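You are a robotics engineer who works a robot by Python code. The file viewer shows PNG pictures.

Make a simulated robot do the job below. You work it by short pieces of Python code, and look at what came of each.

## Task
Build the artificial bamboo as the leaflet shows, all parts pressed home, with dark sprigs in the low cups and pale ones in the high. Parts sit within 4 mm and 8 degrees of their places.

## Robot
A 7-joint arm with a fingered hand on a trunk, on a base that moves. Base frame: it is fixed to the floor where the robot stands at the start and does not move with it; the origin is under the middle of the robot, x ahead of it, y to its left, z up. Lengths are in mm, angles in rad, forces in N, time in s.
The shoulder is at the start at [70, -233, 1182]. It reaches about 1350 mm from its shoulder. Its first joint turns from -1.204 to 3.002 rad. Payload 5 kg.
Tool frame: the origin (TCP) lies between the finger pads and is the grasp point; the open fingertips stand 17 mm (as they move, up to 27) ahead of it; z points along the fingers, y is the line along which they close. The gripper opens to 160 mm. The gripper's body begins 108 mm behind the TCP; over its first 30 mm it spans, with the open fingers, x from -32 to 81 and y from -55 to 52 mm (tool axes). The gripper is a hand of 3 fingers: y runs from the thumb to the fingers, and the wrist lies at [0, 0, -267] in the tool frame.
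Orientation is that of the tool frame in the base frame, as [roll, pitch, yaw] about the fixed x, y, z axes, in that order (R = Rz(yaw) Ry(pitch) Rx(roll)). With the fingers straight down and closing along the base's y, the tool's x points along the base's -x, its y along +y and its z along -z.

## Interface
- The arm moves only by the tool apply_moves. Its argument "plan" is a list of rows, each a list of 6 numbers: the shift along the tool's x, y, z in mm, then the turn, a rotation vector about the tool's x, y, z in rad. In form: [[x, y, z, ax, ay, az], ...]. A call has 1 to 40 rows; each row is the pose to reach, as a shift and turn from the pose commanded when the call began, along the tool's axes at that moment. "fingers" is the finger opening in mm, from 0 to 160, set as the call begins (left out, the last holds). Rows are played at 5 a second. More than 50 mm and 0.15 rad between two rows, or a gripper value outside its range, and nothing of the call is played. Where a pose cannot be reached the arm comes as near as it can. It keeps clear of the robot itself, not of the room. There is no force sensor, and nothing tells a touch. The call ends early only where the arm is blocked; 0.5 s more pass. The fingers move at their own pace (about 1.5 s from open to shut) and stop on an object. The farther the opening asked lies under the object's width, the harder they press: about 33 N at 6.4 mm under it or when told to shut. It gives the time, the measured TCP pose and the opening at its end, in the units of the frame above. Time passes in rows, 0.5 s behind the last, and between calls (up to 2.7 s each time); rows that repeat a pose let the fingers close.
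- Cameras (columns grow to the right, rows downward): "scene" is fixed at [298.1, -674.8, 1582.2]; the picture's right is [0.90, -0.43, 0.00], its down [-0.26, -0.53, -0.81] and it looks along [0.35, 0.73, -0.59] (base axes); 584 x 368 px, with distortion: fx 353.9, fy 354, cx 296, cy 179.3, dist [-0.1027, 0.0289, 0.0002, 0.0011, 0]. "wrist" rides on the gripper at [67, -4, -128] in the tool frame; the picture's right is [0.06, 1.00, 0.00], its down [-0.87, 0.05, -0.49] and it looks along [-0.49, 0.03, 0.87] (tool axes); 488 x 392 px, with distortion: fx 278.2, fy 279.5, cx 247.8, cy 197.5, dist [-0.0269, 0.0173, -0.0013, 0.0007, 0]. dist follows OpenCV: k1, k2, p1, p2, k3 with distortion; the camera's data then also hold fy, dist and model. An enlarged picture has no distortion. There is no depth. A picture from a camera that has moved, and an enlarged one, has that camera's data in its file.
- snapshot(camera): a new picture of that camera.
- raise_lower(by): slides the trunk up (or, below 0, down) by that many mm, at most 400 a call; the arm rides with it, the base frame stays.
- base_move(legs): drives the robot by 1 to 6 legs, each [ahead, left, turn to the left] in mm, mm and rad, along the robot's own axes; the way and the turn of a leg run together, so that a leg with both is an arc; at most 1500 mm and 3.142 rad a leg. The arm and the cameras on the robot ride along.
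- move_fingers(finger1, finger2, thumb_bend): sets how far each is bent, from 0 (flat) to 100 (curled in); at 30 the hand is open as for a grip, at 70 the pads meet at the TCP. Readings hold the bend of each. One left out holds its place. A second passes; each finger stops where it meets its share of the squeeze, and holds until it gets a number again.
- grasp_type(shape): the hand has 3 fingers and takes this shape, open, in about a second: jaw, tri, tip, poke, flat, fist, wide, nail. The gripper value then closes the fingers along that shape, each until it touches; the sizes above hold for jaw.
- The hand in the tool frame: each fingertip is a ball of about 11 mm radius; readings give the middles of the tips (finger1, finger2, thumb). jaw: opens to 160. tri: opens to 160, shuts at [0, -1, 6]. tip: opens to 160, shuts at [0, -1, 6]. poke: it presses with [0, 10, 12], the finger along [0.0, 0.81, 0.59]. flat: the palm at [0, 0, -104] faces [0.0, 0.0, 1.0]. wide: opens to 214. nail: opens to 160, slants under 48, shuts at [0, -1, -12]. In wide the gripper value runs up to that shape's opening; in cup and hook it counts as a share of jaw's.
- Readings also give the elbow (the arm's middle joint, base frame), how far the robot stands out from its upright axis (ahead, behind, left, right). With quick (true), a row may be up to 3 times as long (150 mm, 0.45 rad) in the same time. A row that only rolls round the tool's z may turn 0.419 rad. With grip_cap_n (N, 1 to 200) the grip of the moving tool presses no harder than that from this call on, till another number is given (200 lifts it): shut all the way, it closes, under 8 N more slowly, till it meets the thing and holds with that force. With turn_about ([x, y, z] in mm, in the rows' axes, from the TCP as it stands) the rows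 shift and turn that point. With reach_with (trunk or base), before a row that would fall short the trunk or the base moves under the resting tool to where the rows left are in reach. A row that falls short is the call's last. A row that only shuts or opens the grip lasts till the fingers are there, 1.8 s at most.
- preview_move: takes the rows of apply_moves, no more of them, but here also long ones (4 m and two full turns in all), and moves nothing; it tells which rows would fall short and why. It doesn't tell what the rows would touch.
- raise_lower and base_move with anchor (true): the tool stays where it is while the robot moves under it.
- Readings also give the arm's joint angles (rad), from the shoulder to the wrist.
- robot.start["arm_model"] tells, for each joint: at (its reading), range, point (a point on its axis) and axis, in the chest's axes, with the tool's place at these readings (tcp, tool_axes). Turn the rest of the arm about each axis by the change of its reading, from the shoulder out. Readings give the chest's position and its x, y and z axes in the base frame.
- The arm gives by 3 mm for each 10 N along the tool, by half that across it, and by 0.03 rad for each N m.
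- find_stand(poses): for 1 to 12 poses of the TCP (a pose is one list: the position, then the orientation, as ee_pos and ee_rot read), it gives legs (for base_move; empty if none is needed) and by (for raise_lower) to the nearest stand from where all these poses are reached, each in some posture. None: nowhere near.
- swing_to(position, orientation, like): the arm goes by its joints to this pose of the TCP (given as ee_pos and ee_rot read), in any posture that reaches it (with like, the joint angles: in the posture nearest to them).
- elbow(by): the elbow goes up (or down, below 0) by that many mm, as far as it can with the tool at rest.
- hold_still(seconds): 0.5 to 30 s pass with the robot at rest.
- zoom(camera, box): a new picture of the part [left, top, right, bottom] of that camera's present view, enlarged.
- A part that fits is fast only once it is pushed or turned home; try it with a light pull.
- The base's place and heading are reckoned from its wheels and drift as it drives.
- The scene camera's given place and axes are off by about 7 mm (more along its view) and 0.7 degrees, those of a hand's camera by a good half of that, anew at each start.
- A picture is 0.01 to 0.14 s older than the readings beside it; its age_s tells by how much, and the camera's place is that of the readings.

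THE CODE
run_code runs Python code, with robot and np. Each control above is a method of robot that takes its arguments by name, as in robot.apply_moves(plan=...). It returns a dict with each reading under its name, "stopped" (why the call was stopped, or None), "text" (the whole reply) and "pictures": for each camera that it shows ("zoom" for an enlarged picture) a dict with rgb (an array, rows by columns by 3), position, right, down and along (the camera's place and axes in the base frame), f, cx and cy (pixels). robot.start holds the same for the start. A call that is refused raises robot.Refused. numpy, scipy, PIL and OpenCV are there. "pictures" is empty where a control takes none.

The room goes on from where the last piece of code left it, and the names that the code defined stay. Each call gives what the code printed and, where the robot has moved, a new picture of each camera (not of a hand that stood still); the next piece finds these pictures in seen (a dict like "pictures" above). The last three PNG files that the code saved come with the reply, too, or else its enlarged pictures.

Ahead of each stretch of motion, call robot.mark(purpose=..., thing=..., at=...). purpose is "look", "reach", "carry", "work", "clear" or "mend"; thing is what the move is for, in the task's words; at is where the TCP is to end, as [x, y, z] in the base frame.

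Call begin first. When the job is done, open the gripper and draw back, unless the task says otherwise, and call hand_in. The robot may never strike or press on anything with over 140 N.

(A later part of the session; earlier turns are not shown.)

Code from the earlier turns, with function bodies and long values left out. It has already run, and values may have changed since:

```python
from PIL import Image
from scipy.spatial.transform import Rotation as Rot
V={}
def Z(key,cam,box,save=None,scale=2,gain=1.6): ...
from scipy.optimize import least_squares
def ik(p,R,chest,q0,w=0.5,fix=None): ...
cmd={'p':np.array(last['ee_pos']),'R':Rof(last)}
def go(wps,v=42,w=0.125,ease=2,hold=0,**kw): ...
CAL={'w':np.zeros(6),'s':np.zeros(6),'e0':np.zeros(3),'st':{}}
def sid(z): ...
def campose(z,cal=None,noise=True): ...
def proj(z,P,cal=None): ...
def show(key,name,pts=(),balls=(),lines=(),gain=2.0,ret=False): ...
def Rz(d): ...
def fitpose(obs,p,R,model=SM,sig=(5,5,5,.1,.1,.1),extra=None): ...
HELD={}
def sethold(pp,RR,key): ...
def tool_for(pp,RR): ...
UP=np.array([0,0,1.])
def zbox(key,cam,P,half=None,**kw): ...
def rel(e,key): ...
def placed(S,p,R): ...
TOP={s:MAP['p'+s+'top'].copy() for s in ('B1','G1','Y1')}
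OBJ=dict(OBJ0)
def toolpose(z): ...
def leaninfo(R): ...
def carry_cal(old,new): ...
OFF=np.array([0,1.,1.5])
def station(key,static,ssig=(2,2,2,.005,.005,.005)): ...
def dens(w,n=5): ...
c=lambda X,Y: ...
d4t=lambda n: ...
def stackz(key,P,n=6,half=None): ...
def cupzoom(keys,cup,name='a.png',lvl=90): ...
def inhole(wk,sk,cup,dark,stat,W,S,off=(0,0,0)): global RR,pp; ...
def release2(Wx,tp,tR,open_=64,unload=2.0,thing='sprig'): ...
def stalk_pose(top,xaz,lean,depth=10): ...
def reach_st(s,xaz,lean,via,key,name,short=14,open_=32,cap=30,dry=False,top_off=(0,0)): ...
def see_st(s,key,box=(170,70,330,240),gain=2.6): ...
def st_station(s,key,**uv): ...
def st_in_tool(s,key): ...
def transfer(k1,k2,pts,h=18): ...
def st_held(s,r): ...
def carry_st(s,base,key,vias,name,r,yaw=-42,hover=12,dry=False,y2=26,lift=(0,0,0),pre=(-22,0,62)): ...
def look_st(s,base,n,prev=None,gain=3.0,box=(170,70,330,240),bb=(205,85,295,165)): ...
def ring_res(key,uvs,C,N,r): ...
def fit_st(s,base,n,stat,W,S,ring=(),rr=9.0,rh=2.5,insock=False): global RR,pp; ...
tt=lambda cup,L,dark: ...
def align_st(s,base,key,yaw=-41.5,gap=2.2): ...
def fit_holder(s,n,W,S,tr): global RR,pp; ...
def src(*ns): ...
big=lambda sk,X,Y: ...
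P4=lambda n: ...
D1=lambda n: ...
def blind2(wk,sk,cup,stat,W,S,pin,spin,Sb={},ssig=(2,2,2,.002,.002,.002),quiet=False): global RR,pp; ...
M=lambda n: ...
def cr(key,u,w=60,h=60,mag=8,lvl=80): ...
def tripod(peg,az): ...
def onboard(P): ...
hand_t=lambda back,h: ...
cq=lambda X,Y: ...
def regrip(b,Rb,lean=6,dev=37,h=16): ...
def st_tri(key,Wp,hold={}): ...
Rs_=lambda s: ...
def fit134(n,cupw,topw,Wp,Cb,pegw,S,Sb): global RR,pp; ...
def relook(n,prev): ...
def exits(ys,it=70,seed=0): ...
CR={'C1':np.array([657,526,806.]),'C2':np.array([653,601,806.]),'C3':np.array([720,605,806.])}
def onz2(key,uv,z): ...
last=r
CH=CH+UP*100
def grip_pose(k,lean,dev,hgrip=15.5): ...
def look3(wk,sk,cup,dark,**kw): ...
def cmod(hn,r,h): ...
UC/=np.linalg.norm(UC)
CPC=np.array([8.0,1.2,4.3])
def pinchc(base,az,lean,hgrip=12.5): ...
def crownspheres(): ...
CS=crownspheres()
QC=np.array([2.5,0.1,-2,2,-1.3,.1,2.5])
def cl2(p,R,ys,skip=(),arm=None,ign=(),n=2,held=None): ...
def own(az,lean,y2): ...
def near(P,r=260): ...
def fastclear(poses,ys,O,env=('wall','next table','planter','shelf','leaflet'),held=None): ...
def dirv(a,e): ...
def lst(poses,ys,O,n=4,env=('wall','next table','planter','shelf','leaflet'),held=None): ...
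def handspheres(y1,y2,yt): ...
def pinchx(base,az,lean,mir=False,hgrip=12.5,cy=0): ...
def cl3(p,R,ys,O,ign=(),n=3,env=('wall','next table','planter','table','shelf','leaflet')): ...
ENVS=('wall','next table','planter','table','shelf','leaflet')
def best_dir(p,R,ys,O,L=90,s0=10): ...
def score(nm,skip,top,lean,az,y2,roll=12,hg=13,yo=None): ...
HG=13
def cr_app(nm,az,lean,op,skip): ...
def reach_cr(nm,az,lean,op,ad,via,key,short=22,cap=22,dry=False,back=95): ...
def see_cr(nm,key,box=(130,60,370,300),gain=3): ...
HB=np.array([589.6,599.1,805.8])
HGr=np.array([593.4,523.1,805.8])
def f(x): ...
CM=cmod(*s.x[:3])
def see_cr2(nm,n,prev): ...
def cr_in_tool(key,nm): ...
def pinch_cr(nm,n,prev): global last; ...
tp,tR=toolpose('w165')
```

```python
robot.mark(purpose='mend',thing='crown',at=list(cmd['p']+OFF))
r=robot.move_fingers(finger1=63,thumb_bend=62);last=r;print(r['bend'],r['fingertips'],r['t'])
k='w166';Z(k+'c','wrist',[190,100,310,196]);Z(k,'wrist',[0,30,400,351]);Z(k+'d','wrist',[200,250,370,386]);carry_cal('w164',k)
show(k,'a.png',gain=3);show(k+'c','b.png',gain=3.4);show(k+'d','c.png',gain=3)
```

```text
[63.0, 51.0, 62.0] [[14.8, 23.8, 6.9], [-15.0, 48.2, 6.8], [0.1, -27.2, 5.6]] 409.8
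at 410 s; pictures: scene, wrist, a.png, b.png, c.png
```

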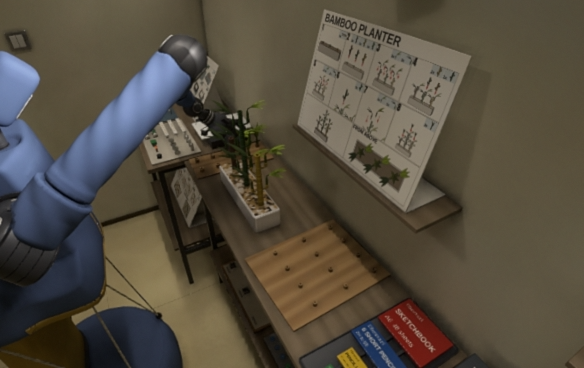

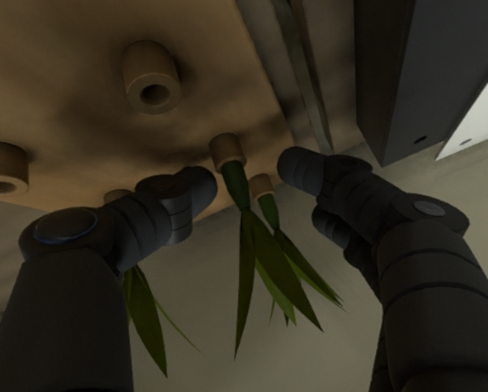

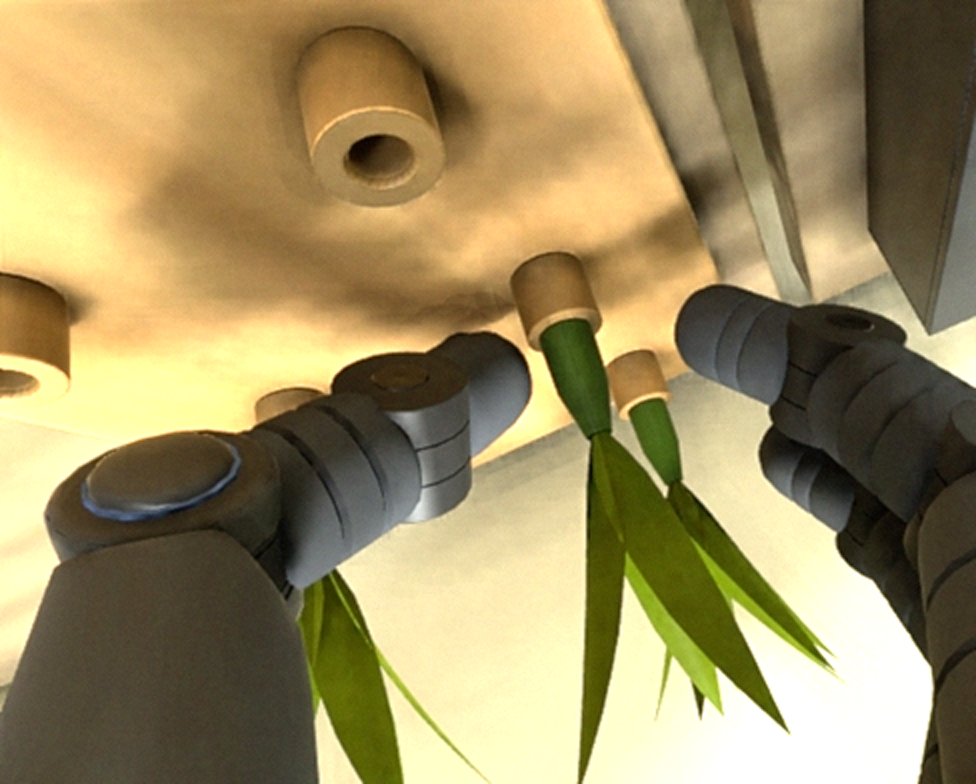

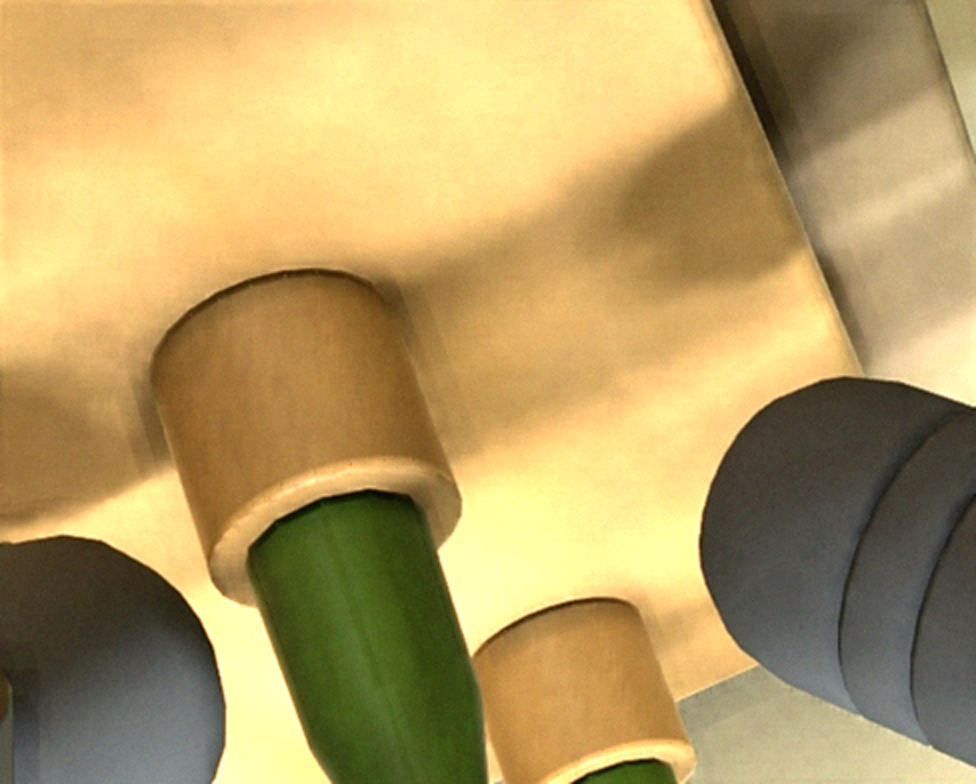

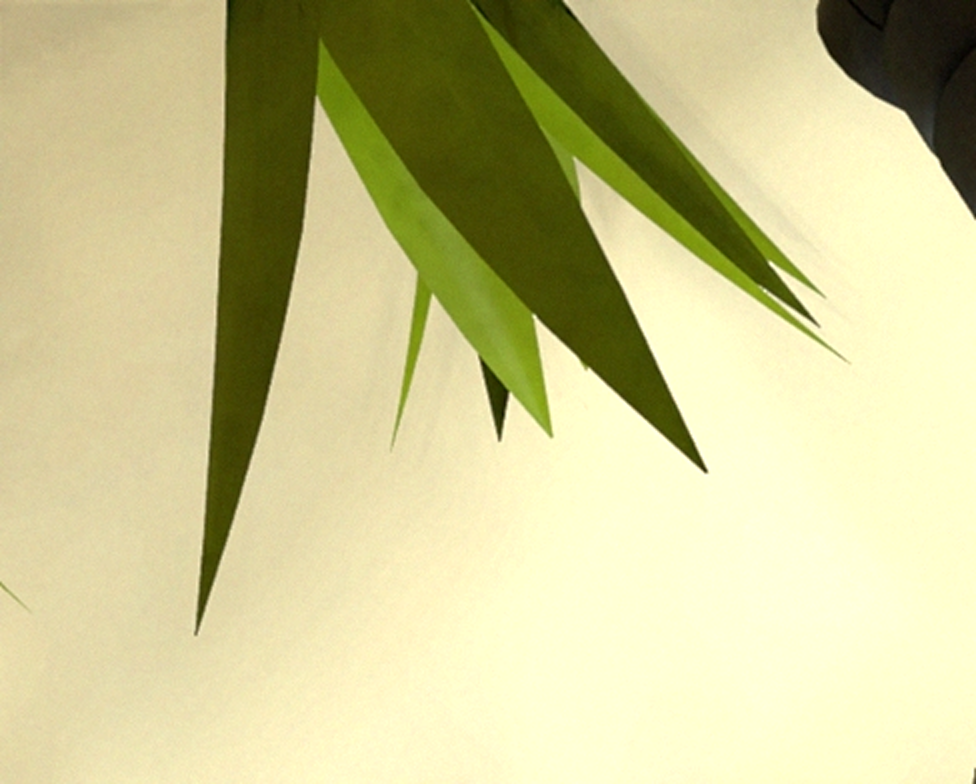

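```python
def same_station(old,new):
    p0,R0=campose(V[old]);z=V[new];S=sid(z);CAL['st'][S]=np.zeros(6);p1,R1=campose(z)
    CAL['st'][S]=np.r_[p0-p1,Rot.from_matrix(R0@R1.T).as_rotvec()]
same_station('w164','w166')
Pb=onz2('w164',(802,250),785.7);print(Pb,proj('w166',Pb),'seen (867,233)')
B0={'HB':HB.copy(),'HG':HGr.copy(),**{k:v.copy() for k,v in CR.items()}}
def Tb(x,P): return (np.array(P)-B0['C2'])@Rz(x[2]).T+B0['C2']+[x[0],x[1],0]
obs=[('w166','HB',(378,156),1),('w166c','C2',(334,533),2),('w166','C3',(644,402),1.5),('w166','HG',(9,381),2)]
s=least_squares(lambda x:np.concatenate([(proj(k,Tb(x,B0[n])-UP*(.2 if n=='C2' else 0))-u)/w for k,n,u,w in obs]),np.zeros(3));print(s.x,s.fun.round(1))
xb=s.x.copy();HB=Tb(xb,B0['HB']);HGr=Tb(xb,B0['HG'])
for k in CR: CR[k]=Tb(xb,B0[k])
CY={k:-87.3+xb[2] for k in CR}
pp,RR=fitpose([('w166c','h',(335,537),2),('w166','n',(598,433),1.5)]+[('w166d',i,u,2) for i,u in {4:(196,635),3:(707,472),1:(552,437),2:(851,364)}.items()],CR['C2'],Rz(-80),CM,sig=(.5,.5,.5,.05,.05,.3))
CY['C2']=np.degrees(np.arctan2(RR[1,0],RR[0,0]));print(CR,CY)
print(pp+RR[:,2]*HG-CR['C2']-UP*HG)
o=cr_in_tool('w166','C2')
```

```text
[712.43 676.51 785.7 ] [868.02 226.34] seen (867,233)
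[ 0.86 -8.15 -1.22] [ 0.4  2.2  0.7 -1.7  1.5  1.9 -2.9 -0.4]
fit [655.94 594.03 806.58] tilt [-0.18  0.04] yaw -74.0 sd [0.2  0.12 0.06] [0.1  0.17 0.21] res [-0.2  0.4  0.7  0.5 -0.4 -0.5  0.2  0.1 -0.4 -0.4  0.4 -0. ]
{'C1': array([658.54, 517.88, 805.8 ]), 'C2': array([656.36, 594.15, 806.  ]), 'C3': array([722.11, 595.65, 805.8 ])} {'C1': np.float64(-88.51925230879351), 'C2': np.float64(-73.98063809567512), 'C3': np.float64(-88.51925230879351)}
[-0.46 -0.11  0.58]
stem pt [ 2.4  -5.49  4.37] grip height 12.1 along -8.6 across -1.0 stem [-0.56  0.34 -0.76]
at 410 s; pictures: none, as the robot has not moved
```

```python
def nailpts(t,d,a=11.3,s0=-2,s1=11.5,w=6.5):
    t,d=np.array(t,float),np.array(d,float);u=(t-d)/np.linalg.norm(t-d);n=np.array([0,u[2],-u[1]])*np.sign(t[1]+(8 if t[0] else 0))
    return np.array([t+a*n+s_*u+[x,0,0] for s_,x in ((s0,-w),(s1,-w),(s1,w),(s0,w),(s0,-w))])
def nails(y1,y2,yt):
    out={}
    for nm,x,y in (('f1',15,y1),('f2',-15,y2)): out[nm]=nailpts((x,y,5.5-max(0,11-y)*1.1),(x,max(y,8)+19-max(0,y-35)*.2,-13.5))
    out['th']=nailpts((0,yt,4.8),(0,yt-13,-17));return out
ims=[]
for sk,wk,ys,P_ in (('s155','w155',(42,42.5,-43),None),('s162','w162',(42.3,43.4,-44),None),('s154','w154',(9.6,42,-10),None),('s147','w147',(16,27,-9.5),None)):
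    tp,tR=toolpose(wk);N=nails(*ys);H=handspheres(*ys)
    im=show(sk,'',gain=3.3,lines=[v@tR.T+tp for v in N.values()],balls=[(tp+tR@H[h][0,:3],H[h][0,3]) for h in ('f1','f2','th')],ret=True)
    u=proj(sk,tp).astype(int);im=np.pad(im,((300,300),(300,300),(0,0)));ims.append(im[u[1]+300-170:u[1]+300+170,u[0]+300-290:u[0]+300+290])
Image.fromarray(np.vstack([np.hstack(ims[:2]),np.hstack(ims[2:])])).save('a.png')
```

```text
at 410 s; pictures: a.png
```

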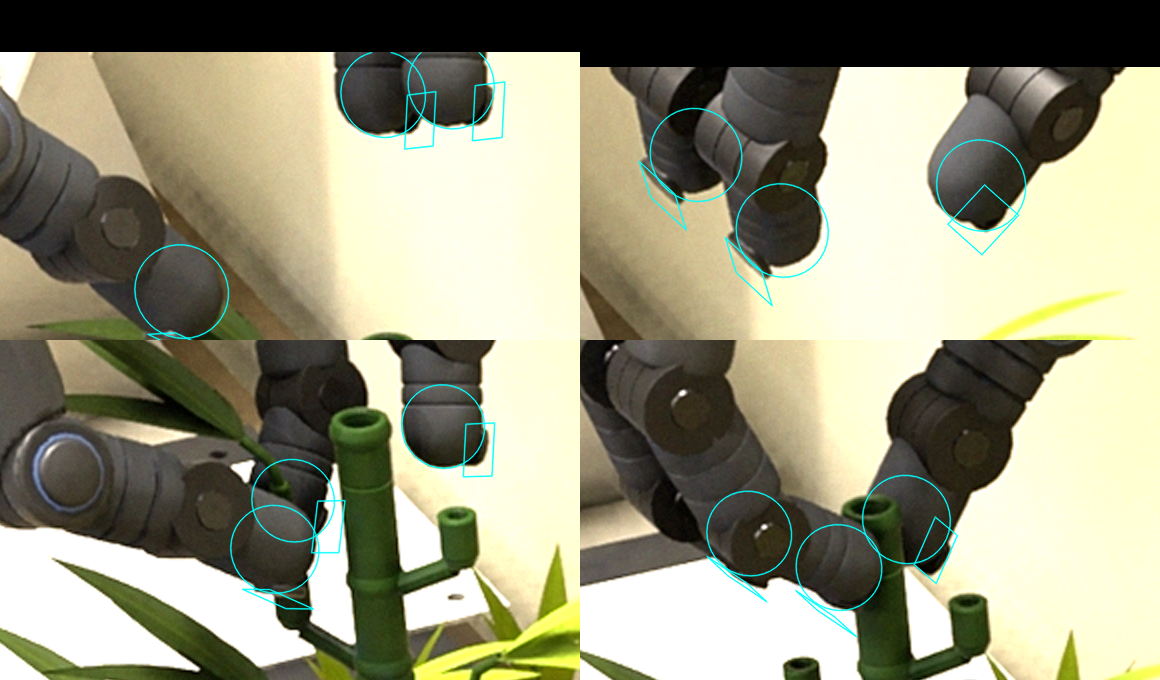

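```python
S=sid(V['w166']);c0=CAL['st'][S].copy()
Pb=onz2('w164',(803,251),785.7);Pt=onz2('w164',(737,318),785.0)
cro=[('w166c','h',(335,537),2),('w166','n',(598,433),1.5)]+[('w166d',i,u,2) for i,u in {4:(196,635),3:(707,472),1:(552,437),2:(851,364)}.items()]
c3o=[('w166','n',(674,484),1.5)]+[('w166d',i,u,2) for i,u in {4:(499,442),3:(820,327),0:(391,451),2:(827,298)}.items()]
def f(x):
    CAL['st'][S]=c0+x[:6];b=x[6:9];e=[x[:3]/1.5,x[3:6]/.003,(proj('w166',Pb)-(867,233))/1.5]
    e+=[(proj(k,Tb(b,B0[n])-UP*(.2 if n=='C2' else 0))-u)/w for k,n,u,w in obs]
    R_=Rot.from_rotvec([x[10],x[11],0]).as_matrix()@Rz(x[9]);p_=Tb(b,B0['C2'])+x[12:15]
    e+=[(proj(k,p_+R_@CM[n])-u)/w for k,n,u,w in cro]+[x[10:12]/.02,x[12:15]/.3]
    e+=[(proj(k,Tb(b,B0['C3'])+[.3,0,.2]+Rz(-87.3+b[2])@CM[n])-u)/w/1.5 for k,n,u,w in c3o]
    return np.concatenate(e)
s=least_squares(f,np.r_[np.zeros(6),xb,-74,np.zeros(5)],x_scale=np.r_[1,1,1,.002,.002,.002,1,1,1,1,.01,.01,.3,.3,.3]);f(s.x);print(s.x.round(3),s.fun.round(1))
xb=s.x[6:9].copy();HB=Tb(xb,B0['HB']);HGr=Tb(xb,B0['HG'])
for k in CR: CR[k]=Tb(xb,B0[k])
CY={k:-87.3+xb[2] for k in CR};CY['C2']=s.x[9];CR['C2']=CR['C2']+s.x[12:15]*[1,1,0];print(CR,CY)
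for k in CR: OBJ[k]=placed(CS,CR[k],Rz(CY[k]));OBJ['h_'+k]=np.array([[*CR[k][:2],z,8.7] for z in (792,797.5)])
o=cr_in_tool('w166','C2')
for az in (182,188,194):
    p,R=pinchc(CR['C2'],az,41,HG);print(az,lst([(p,R)],(24,48,-27),near(CR['C2'],200),n=5,env=ENVS))
    for roll in (8,14):
        paz=az-roll-(CY['C2']+87);print('   place az',round(paz,1),own(paz,41,48),lst([pinchc(TOP['Y2']+UP*h,paz,41,HG) for h in (0,12,24)],(13.5,48,-11),{o:T for o,T in near(TOP['Y2'],170).items() if o!='Y2'},n=2,env=ENVS),lst([pinchc(TOP['B1']+UP*h,paz,41,HG) for h in (0,12,24)],(13.5,48,-11),{o:T for o,T in near(TOP['B1'],170).items() if o!='B1'},n=2,env=ENVS))
```

```text
[ -1.44   0.53   0.21   0.     0.     0.    -0.89  -7.45  -1.17 -73.94   0.    -0.    -0.25  -0.14   0.39] [-1.   0.4  0.1  0.2  0.9  0.2 -0.2 -0.6 -0.   1.5  0.9 -1.   1.8  2.5 -3.2 -0.4  0.   0.4  0.8  0.5 -0.4 -0.7  0.1 -0.  -0.4 -0.4  0.4 -0.   0.  -0.  -0.8
 -0.5  1.3  0.5 -0.9 -0.4 -0.9 -0.2 -0.2 -0.2  0.4  0.3  0.3]
{'C1': array([656.86, 518.59, 805.8 ]), 'C2': array([654.36, 594.7 , 806.  ]), 'C3': array([720.36, 596.41, 805.8 ])} {'C1': np.float64(-88.46665932001795), 'C2': np.float64(-73.93638478406938), 'C3': np.float64(-88.46665932001795)}
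stem pt [ 2.52 -5.67  3.97] grip height 12.0 along -8.7 across -0.6 stem [-0.56  0.34 -0.76]
182 [(4.1, 'f2', 'C2'), (8.0, 'f1', 'C2'), (12.3, 'th', 'C2'), (13.3, 'th', 'h_C2'), (14.2, 'th', 'table')]
   place az 160.9 (2, 'f2') [(6.6, 'f2', 'p2'), (11.7, 'th', 'p1')] [(7.9, 'th', 'd3'), (11.5, 'th', 'p6')]
   place az 154.9 (1, 'f2') [(4.9, 'f2', 'p2'), (13.2, 'th', 'p1')] [(12.9, 'th', 'p6'), (13.0, 'th', 'd3')]
188 [(5.5, 'f2', 'C2'), (8.0, 'f1', 'C2'), (12.3, 'th', 'C2'), (13.3, 'th', 'h_C2'), (14.2, 'th', 'table')]
   place az 166.9 (4, 'f2') [(8.6, 'f2', 'p2'), (10.3, 'th', 'p1')] [(3.6, 'th', 'd3'), (10.0, 'th', 'p6')]
   place az 160.9 (2, 'f2') [(6.6, 'f2', 'p2'), (11.7, 'th', 'p1')] [(7.9, 'th', 'd3'), (11.5, 'th', 'p6')]
194 [(5.0, 'f2', 'C2'), (8.0, 'f1', 'C2'), (12.3, 'th', 'C2'), (13.3, 'th', 'h_C2'), (14.2, 'th', 'table')]
   place az 172.9 (5, 'f2') [(8.8, 'th', 'p1'), (9.0, 'f2', 'p3')] [(0.3, 'th', 'd3'), (8.5, 'th', 'p6')]
   place az 166.9 (4, 'f2') [(8.6, 'f2', 'p2'), (10.3, 'th', 'p1')] [(3.6, 'th', 'd3'), (10.0, 'th', 'p6')]
at 410 s; pictures: none, as the robot has not moved
```

```python
p,R=pinchc(CR['C2'],190,41,HG);pc,Rc=rel((p,R),'w166');print(pc-cmd['p'])
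tp,tR=toolpose('w166');print(lst(dens([(tp,tR),(p,R)],6)+[(p,R)],(24,48,-27),near(CR['C2'],200),n=5,env=ENVS))
robot.mark(purpose='mend',thing='crown',at=list(p))
go([(pc,Rc,5)],w=.06,ease=1.5)
def see_cr2(nm,n,prev):
    k='w%d'%n;Z(k+'c','wrist',[190,100,310,196]);Z(k,'wrist',[0,30,400,351]);Z(k+'d','wrist',[200,250,370,386]);carry_cal(prev,k)
    M={j:CR[nm]+Rz(CY[nm])@v for j,v in CM.items() if j!='peg'}
    print({j:proj(k+'d',M[j]).round().tolist() for j in range(5)},'n',proj(k,M['n']).round(),'close',proj(k+'c',M['h']).round(),{j:proj(k,P).round().tolist() for j,P in (('HB',HB),('HG',HGr),*CR.items())})
    show(k,'a.png',gain=3,pts=[M['n'],HB,HGr]+list(CR.values()));show(k+'c','b.png',gain=3.4,pts=[M['h']]);show(k+'d','c.png',gain=3,pts=[M[j] for j in range(5)])
see_cr2('C2',167,'w166')
```

```text
[ 1.56 -8.4   1.  ]
[(4.1, 'th', 'C2'), (5.8, 'f2', 'C2'), (6.0, 'th', 'h_C2'), (8.0, 'f1', 'C2'), (13.4, 'th', 'table')]
t 411.1 n 4 ee [656.1, 588.3, 825.5] err [-0.4  0.8  2.6] [ 0.25 -0.41 -0.05] gap 39.6 tips [[14.8, 23.8, 6.9], [-15.0, 48.2, 6.8], [0.1, -27.2, 5.6]] q [ 2.16 -0.21 -2.    1.74 -1.07 -0.24  2.33] stop None
{0: [296.0, 537.0], 1: [609.0, 401.0], 2: [950.0, 305.0], 3: [917.0, 378.0], 4: [385.0, 566.0]} n [639. 410.] close [454. 460.] {'HB': [495.0, 88.0], 'HG': [11.0, 306.0], 'C1': [300.0, 432.0], 'C2': [600.0, 309.0], 'C3': [645.0, 401.0]}
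at 411 s; pictures: scene, wrist, a.png, b.png, c.png
```

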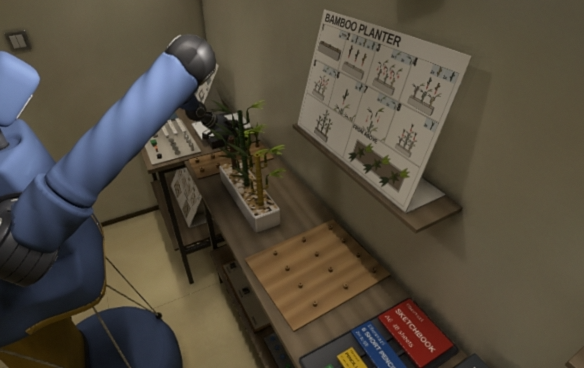

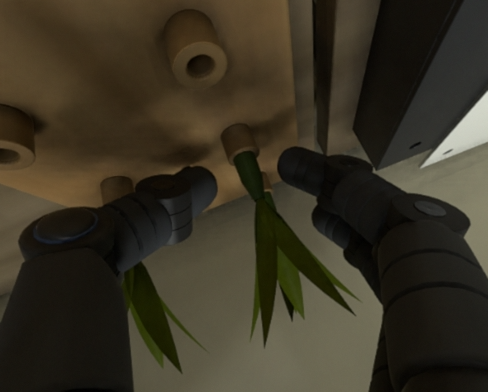

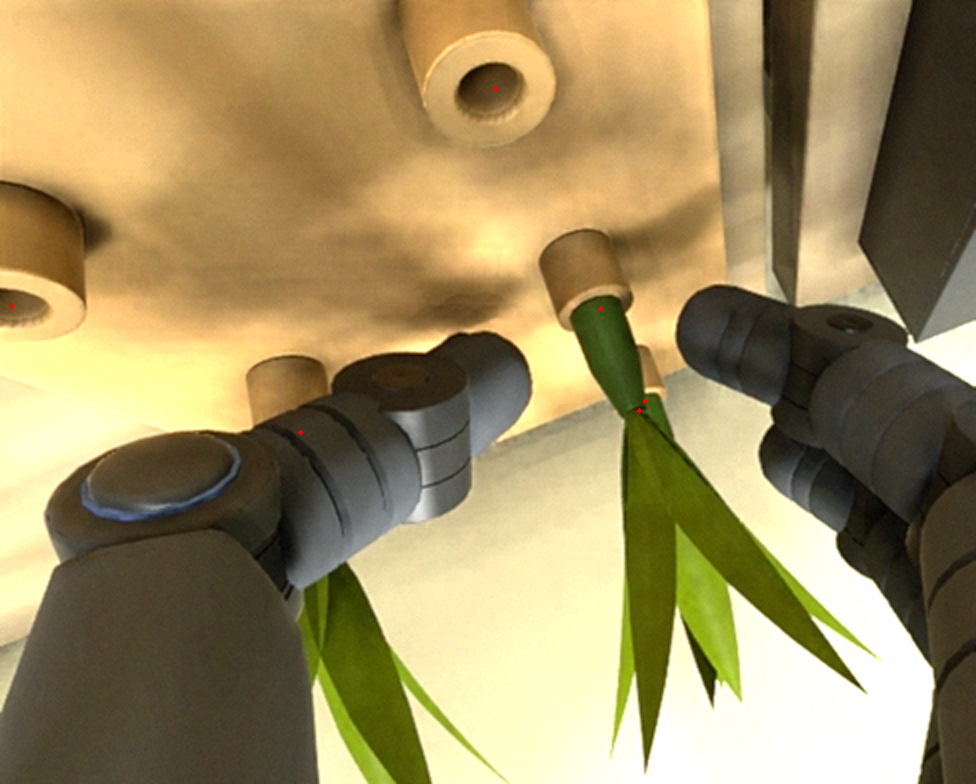

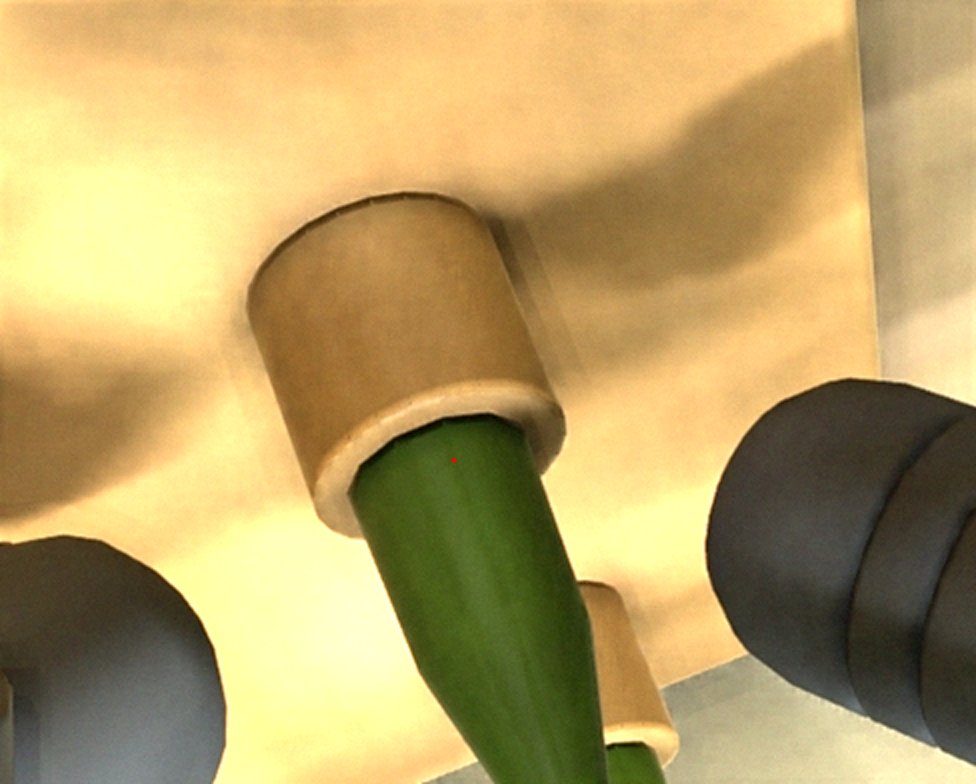

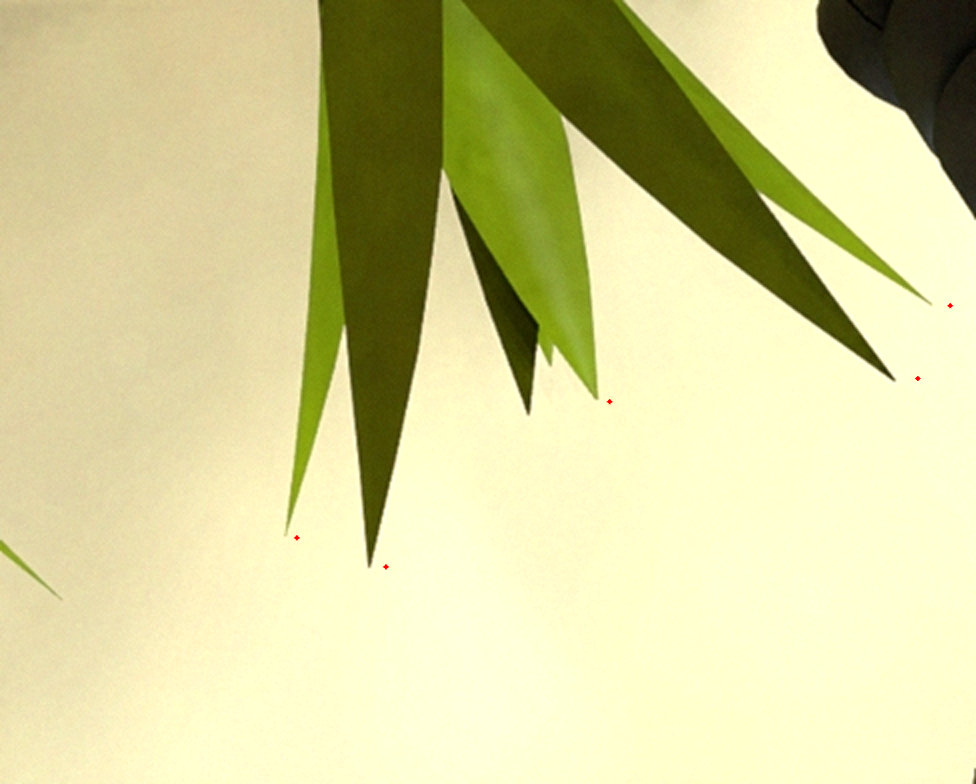

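```python
def st_cr(nm,n,h,nk,tips,oth={}):
    k='w%d'%n;B=CR[nm]+UP*.4;R_=Rz(CY[nm])
    st=[(k+'c',B,h,2)]*(h is not None)+[(k,B+R_@CM['n'],nk,1.5)]*(nk is not None)+[(k+'d',B+R_@CM[i],u,2.5) for i,u in tips.items()]+[(k,{'HB':HB,'HG':HGr,**CR}[j],u,3) for j,u in oth.items()]
    station(k,st,ssig=(2,2,2,.003,.003,.003));return cr_in_tool(k,nm)
o=st_cr('C2',167,(440,465),(634,411),{0:(285,536),4:(369,568),1:(598,400),3:(896,381),2:(933,305)},{'HB':(488,88),'HG':(12,304)})
```

```text
cam [-1.44  1.86  1.9 ] [-0.23  0.08 -0.07] [-0.2, -0.1, 0.2, 0.5, -0.3, -0.0, 0.5, -0.6, -0.6, 0.0, 0.6, -0.4, 0.1, 0.3, 0.3, 1.0, -1.5, 0.8]
stem pt [7.89 1.27 4.83] grip height 13.3 along 0.0 across -0.4 stem [-0.56  0.35 -0.75]
at 411 s; pictures: none, as the robot has not moved
```

```python
def pinch_cr(nm,n,prev,roll=10):
    global last
    r=robot.move_fingers(finger1=78,thumb_bend=70);last=r;print(r['bend'],r['fingertips'],r['t'])
    CY[nm]+=roll;see_cr2(nm,n,prev);CY[nm]-=roll
pinch_cr('C2',168,'w167')
```

```text
[72.0, 51.0, 70.0] [[14.9, 9.6, 1.1], [-15.0, 48.2, 6.8], [0.8, -12.4, 4.6]] 412.4
{0: [317.0, 512.0], 1: [651.0, 376.0], 2: [966.0, 295.0], 3: [842.0, 398.0], 4: [321.0, 568.0]} n [635. 409.] close [443. 455.] {'HB': [491.0, 88.0], 'HG': [8.0, 304.0], 'C1': [298.0, 430.0], 'C2': [597.0, 307.0], 'C3': [642.0, 399.0]}
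at 412 s; pictures: scene, wrist, a.png, b.png, c.png
```

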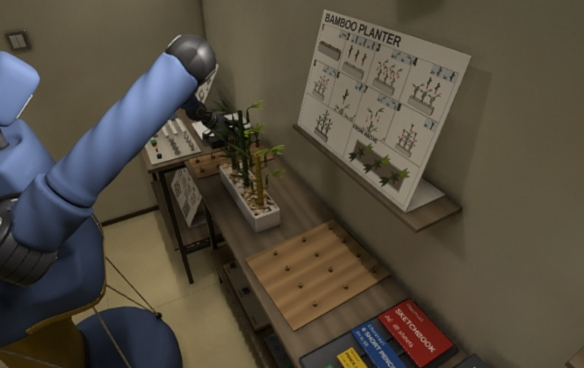

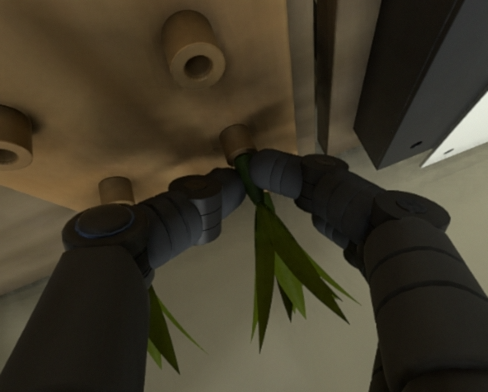

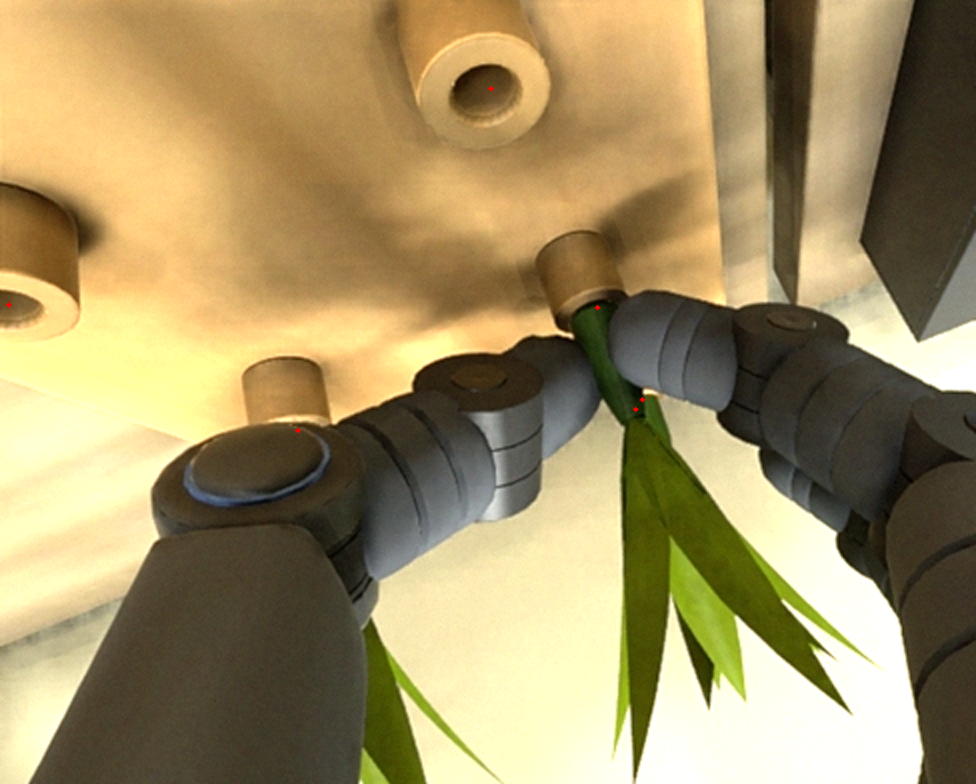

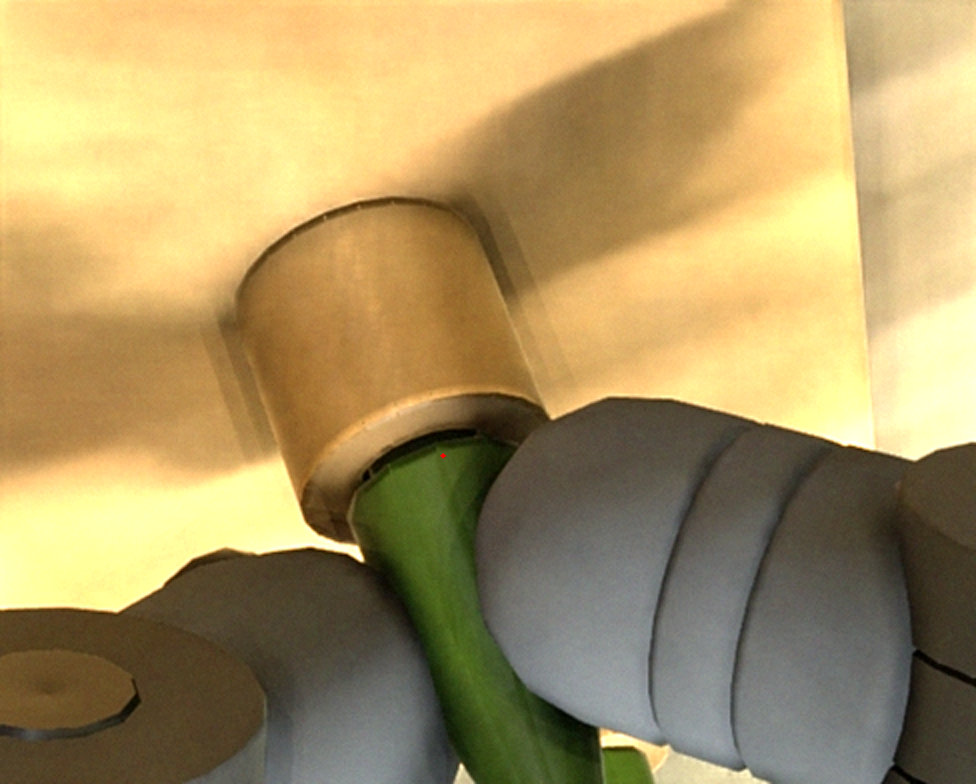

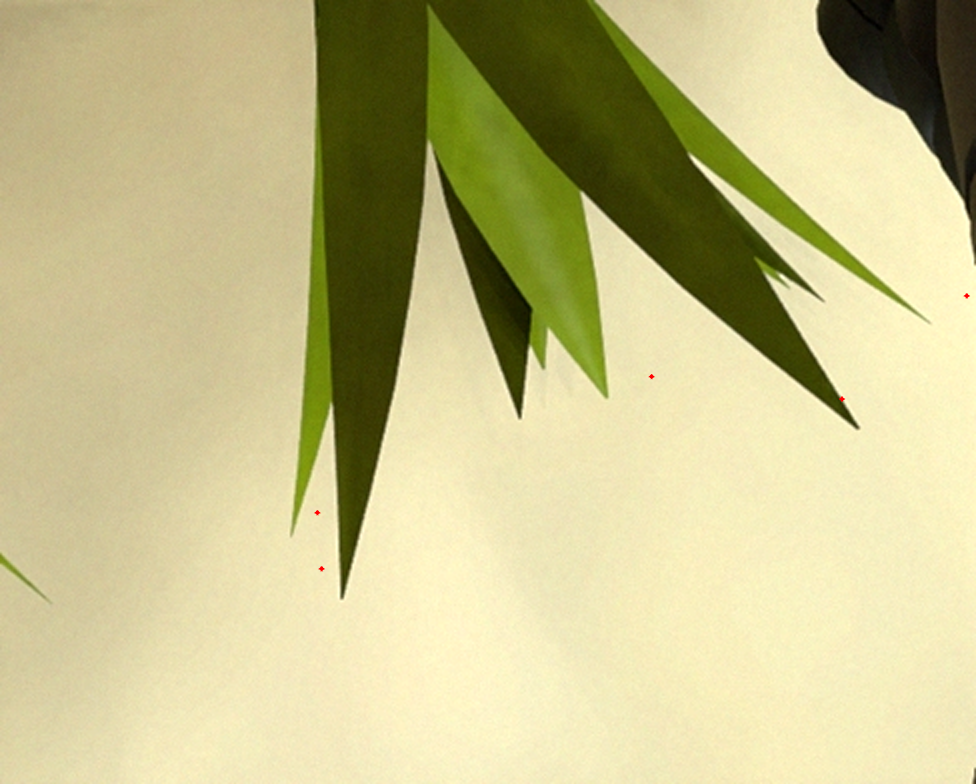

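```python
def fit_cr(nm,n,h,nk,tips,roll=6):
    global pp,RR
    k='w%d'%n
    pp,RR=fitpose([(k+'c','h',h,2.5)]*(h is not None)+[(k,'n',nk,1.5)]*(nk is not None)+[(k+'d',i,u,2) for i,u in tips.items()],CR[nm],Rz(CY[nm]+roll),CM,sig=(2,2,3,.1,.1,.3))
    sethold(pp,RR,k);tp,tR=toolpose(k);f1,th=np.array(last['fingertips'][0]),np.array(last['fingertips'][2]);mid=(f1+th)/2;s_=HELD['R'][:,2];d=mid-HELD['p'];gh=d@s_;d=d-s_*gh;w=np.cross(s_,f1-th);w/=np.linalg.norm(w)*np.sign(w[0])
    print('held',HELD['p'],s_,'grip h',gh.round(1),'stem across',(-d@w).round(1),'line.stem',((f1-th)@s_).round(1))
same_station('w167','w168')
fit_cr('C2',168,(441,484),(634,417),{0:(291,537),4:(342,599),1:(607,398),3:(859,429),2:(932,324)})
CY0=-87
def crown_held():
    S=CS.copy();S=np.vstack([S,[[0,0,-4,3.8],[0,0,-8.5,3.8]]]);return placed(S,HELD['p'],HELD['R'])
def place_cr(top,y2):
    for yaw in (-90,-87,-84):
        e=tool_for(TOP[top],Rz(yaw));q,er,pts=ik(e[0],e[1],CH,QC,w=1)
        print(yaw,leaninfo(e[1]),q.round(2),round(er,1),[x for x in lst([(e[0]+UP*h,e[1]) for h in (0,8,16,24)],(10,y2,-12),{o:T for o,T in near(TOP[top],170).items() if o!=top},n=4,env=ENVS,held=crown_held())])
place_cr('Y2',48)
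print('own',lst([(np.zeros(3),np.eye(3))],(10,48,-12),{'own':placed(CS[6:],HELD['p'],HELD['R'])},n=3,env=()))
```

```text
fit [654.54 594.29 807.65] tilt [ 1.63 -0.57] yaw -69.5 sd [0.24 0.13 0.06] [0.09 0.16 0.19] res [-0.3 -0.2 -0.   1.6 -0.3 -0.5 -0.4 -0.4  0.2  0.   0.6  0.2  0.1 -0.1]
held [14.   -3.01 13.4 ] [-0.59  0.35 -0.73] grip h 11.9 stem across -2.9 line.stem 1.9
-90 (43, 169) [ 2.61  0.48 -2.03  2.3  -1.29  0.02  2.43] 0.0 [(9.2, 'f2', 'p3'), (10.4, 'f2', 'p2'), (10.4, 'th', 'p1'), (17.1, 'held', 'p1')]
-87 (43, 172) [ 2.61  0.51 -2.03  2.31 -1.27  0.01  2.38] 0.0 [(8.5, 'f2', 'p3'), (9.7, 'th', 'p1'), (11.5, 'f2', 'p2'), (17.1, 'held', 'p1')]
-84 (43, 175) [ 2.61  0.54 -2.02  2.32 -1.24 -0.01  2.32] 0.0 [(8.2, 'f2', 'p3'), (9.0, 'th', 'p1'), (12.5, 'f2', 'p2'), (17.1, 'held', 'p1')]
own [(6.0, 'f2', 'own'), (7.7, 'f1', 'own'), (9.2, 'th', 'own')]
at 412 s; pictures: none, as the robot has not moved
```

```python
robot.mark(purpose='mend',thing='crown',at=list(cmd['p']+OFF))
r=robot.move_fingers(finger1=65,thumb_bend=65);last=r;print(r['bend'],r['fingertips'],r['t'])
CY['C2']=-71;see_cr2('C2',169,'w167');same_station('w167','w169')
```

```text
[66.0, 51.0, 65.0] [[14.8, 20.2, 4.3], [-15.0, 48.2, 6.8], [0.5, -21.7, 4.4]] 413.5
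{0: [293.0, 525.0], 1: [612.0, 389.0], 2: [943.0, 298.0], 3: [881.0, 379.0], 4: [353.0, 562.0]} n [634. 409.] close [439. 457.] {'HB': [489.0, 89.0], 'HG': [7.0, 306.0], 'C1': [297.0, 431.0], 'C2': [596.0, 308.0], 'C3': [641.0, 400.0]}
at 414 s; pictures: scene, wrist, a.png, b.png, c.png
```

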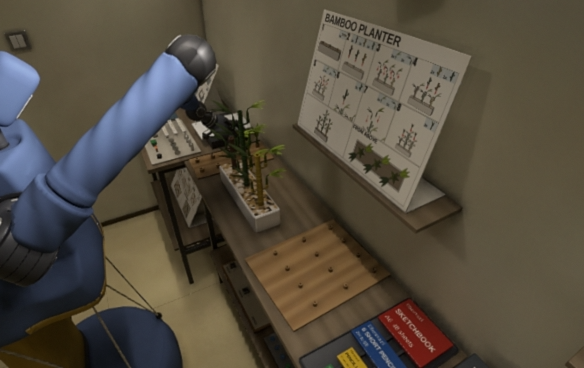

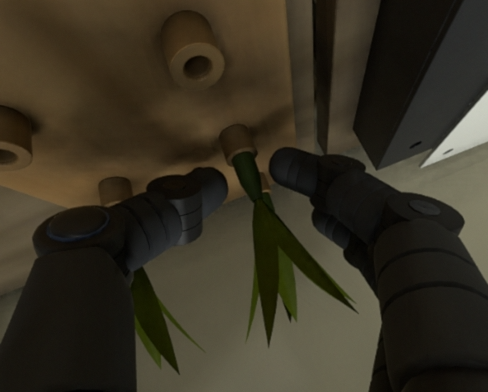

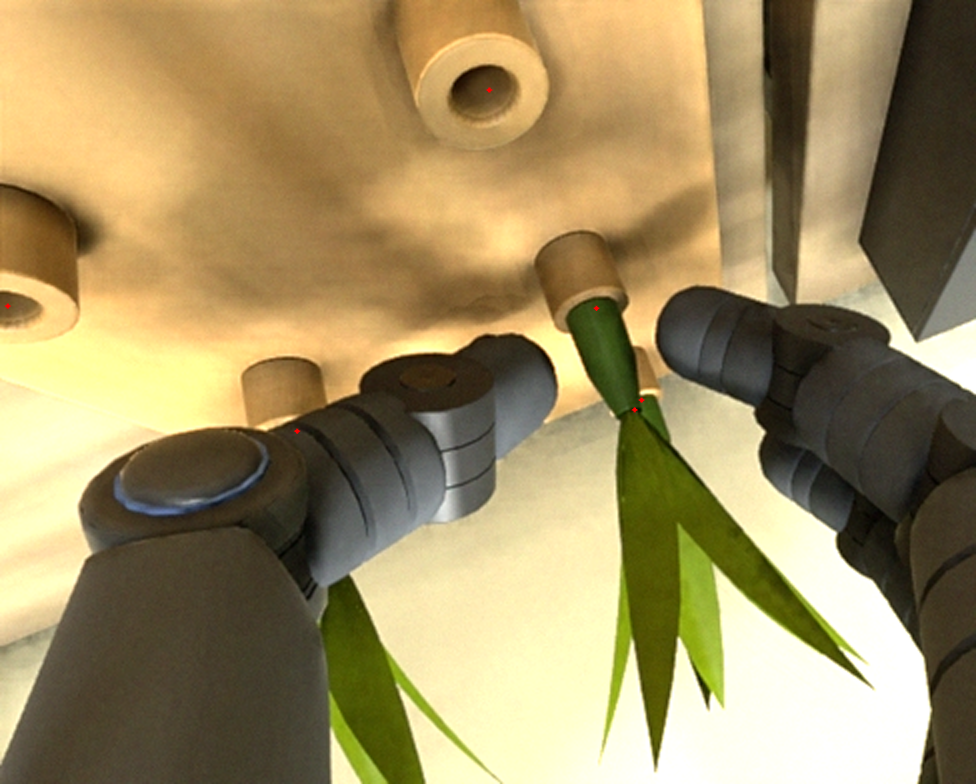

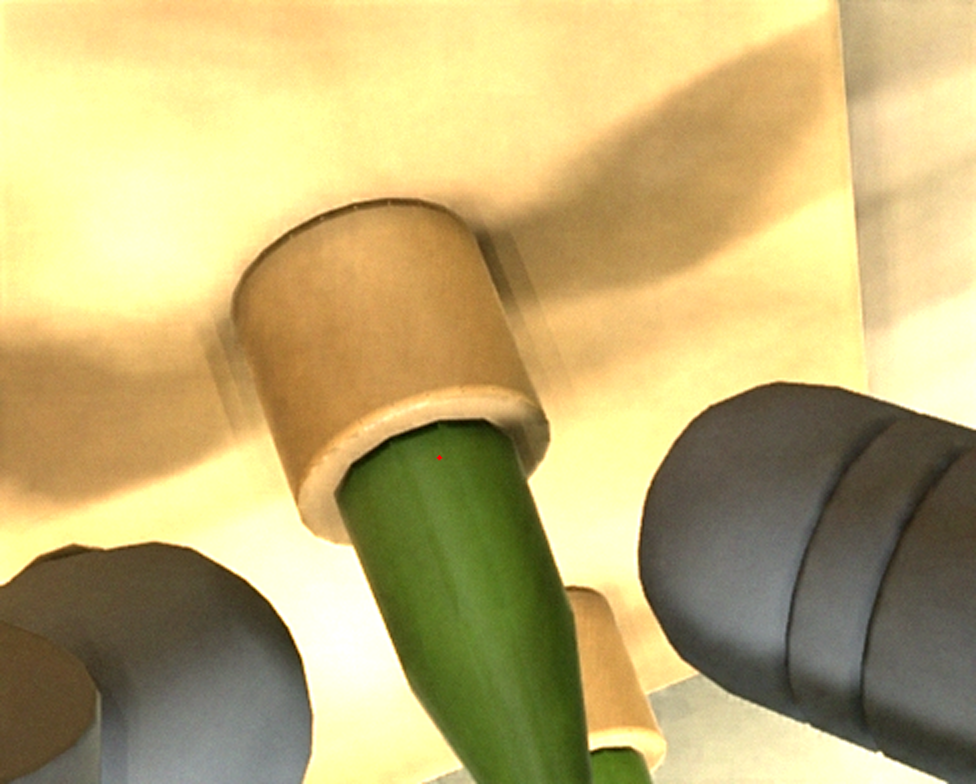

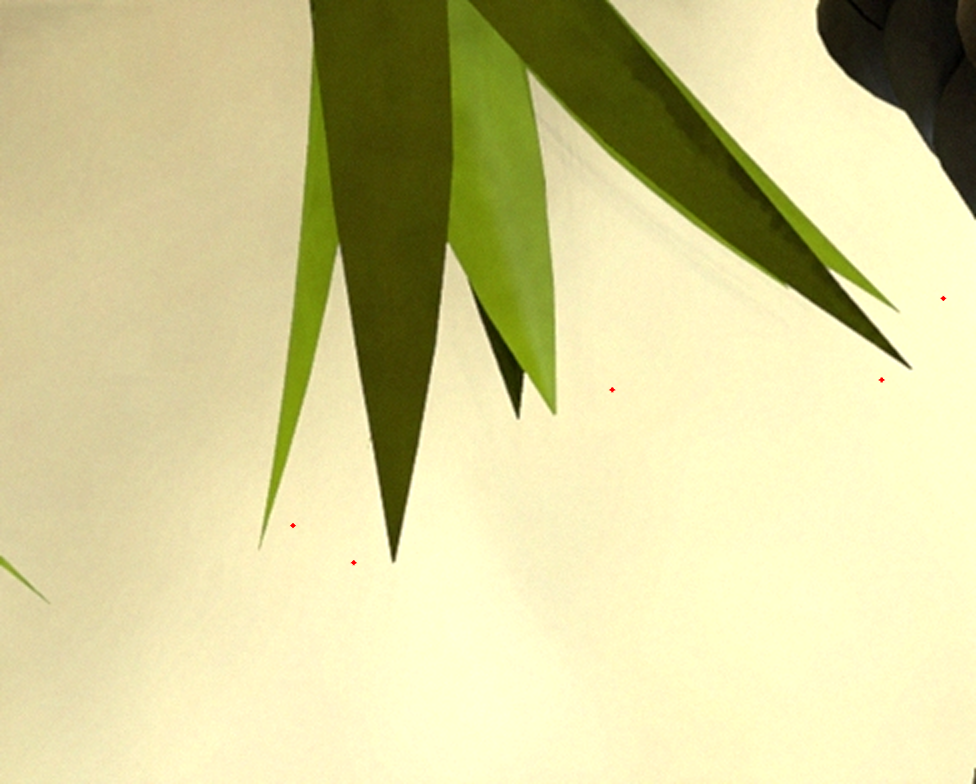

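```python
pp,RR=fitpose([('w169c','h',(426,471),2.5),('w169','n',(629,413),1.5)]+[('w169d',i,u,2) for i,u in {0:(259,549),4:(394,563),1:(555,415),3:(912,369),2:(900,313)}.items()],CR['C2'],Rz(-78),CM,sig=(2,2,.5,.05,.05,.3))
dB=(pp-CR['C2'])*[1,1,0];print(dB)
for k in CR: CR[k]=CR[k]+dB
HB=HB+dB;HGr=HGr+dB;CY['C2']=np.degrees(np.arctan2(RR[1,0],RR[0,0]))
for k in CR: OBJ[k]=placed(CS,CR[k],Rz(CY[k]));OBJ['h_'+k]=np.array([[*CR[k][:2],z,8.7] for z in (792,797.5)])
CPC=np.array([8.55,2.7,3.7]);HG=12.5
o=cr_in_tool('w169','C2')
p,R=pinchc(CR['C2'],190,41,HG);pc,Rc=rel((p,R),'w169');print(pc-cmd['p'],np.degrees(Rot.from_matrix(Rc@cmd['R'].T).as_rotvec()))
go([(pc,Rc,4)],w=.06,ease=1)
see_cr2('C2',170,'w169')
```

```text
fit [654.45 593.66 806.39] tilt [0.03 0.05] yaw -80.1 sd [0.24 0.13 0.06] [0.09 0.16 0.18] res [-0.2 -0.   0.6  0.4 -0.2  0.2 -0.1 -0.3 -0.  -0.2  0.2  0.2  0.1 -0.2]
[ 0.09 -1.04  0.  ]
stem pt [7.69 0.18 5.14] grip height 14.0 along -2.6 across -0.5 stem [-0.56  0.35 -0.75]
[ 1.01 -2.45 -1.48] [-0.21  0.48 -0.16]
t 414.4 n 2 ee [658.2, 585.5, 823.2] err [0.7 0.4 1.8] [ 0.1  -0.48  0.1 ] gap 30.8 tips [[14.9, 20.7, 5.9], [-15.0, 48.2, 6.8], [0.5, -21.7, 4.4]] q [ 2.16 -0.21 -2.01  1.74 -1.08 -0.23  2.33] stop None
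{0: [276.0, 573.0], 1: [576.0, 437.0], 2: [930.0, 339.0], 3: [950.0, 400.0], 4: [419.0, 592.0]} n [640. 418.] close [461. 481.] {'HB': [498.0, 96.0], 'HG': [9.0, 310.0], 'C1': [300.0, 436.0], 'C2': [603.0, 315.0], 'C3': [646.0, 406.0]}
at 414 s; pictures: scene, wrist, a.png, b.png, c.png
```

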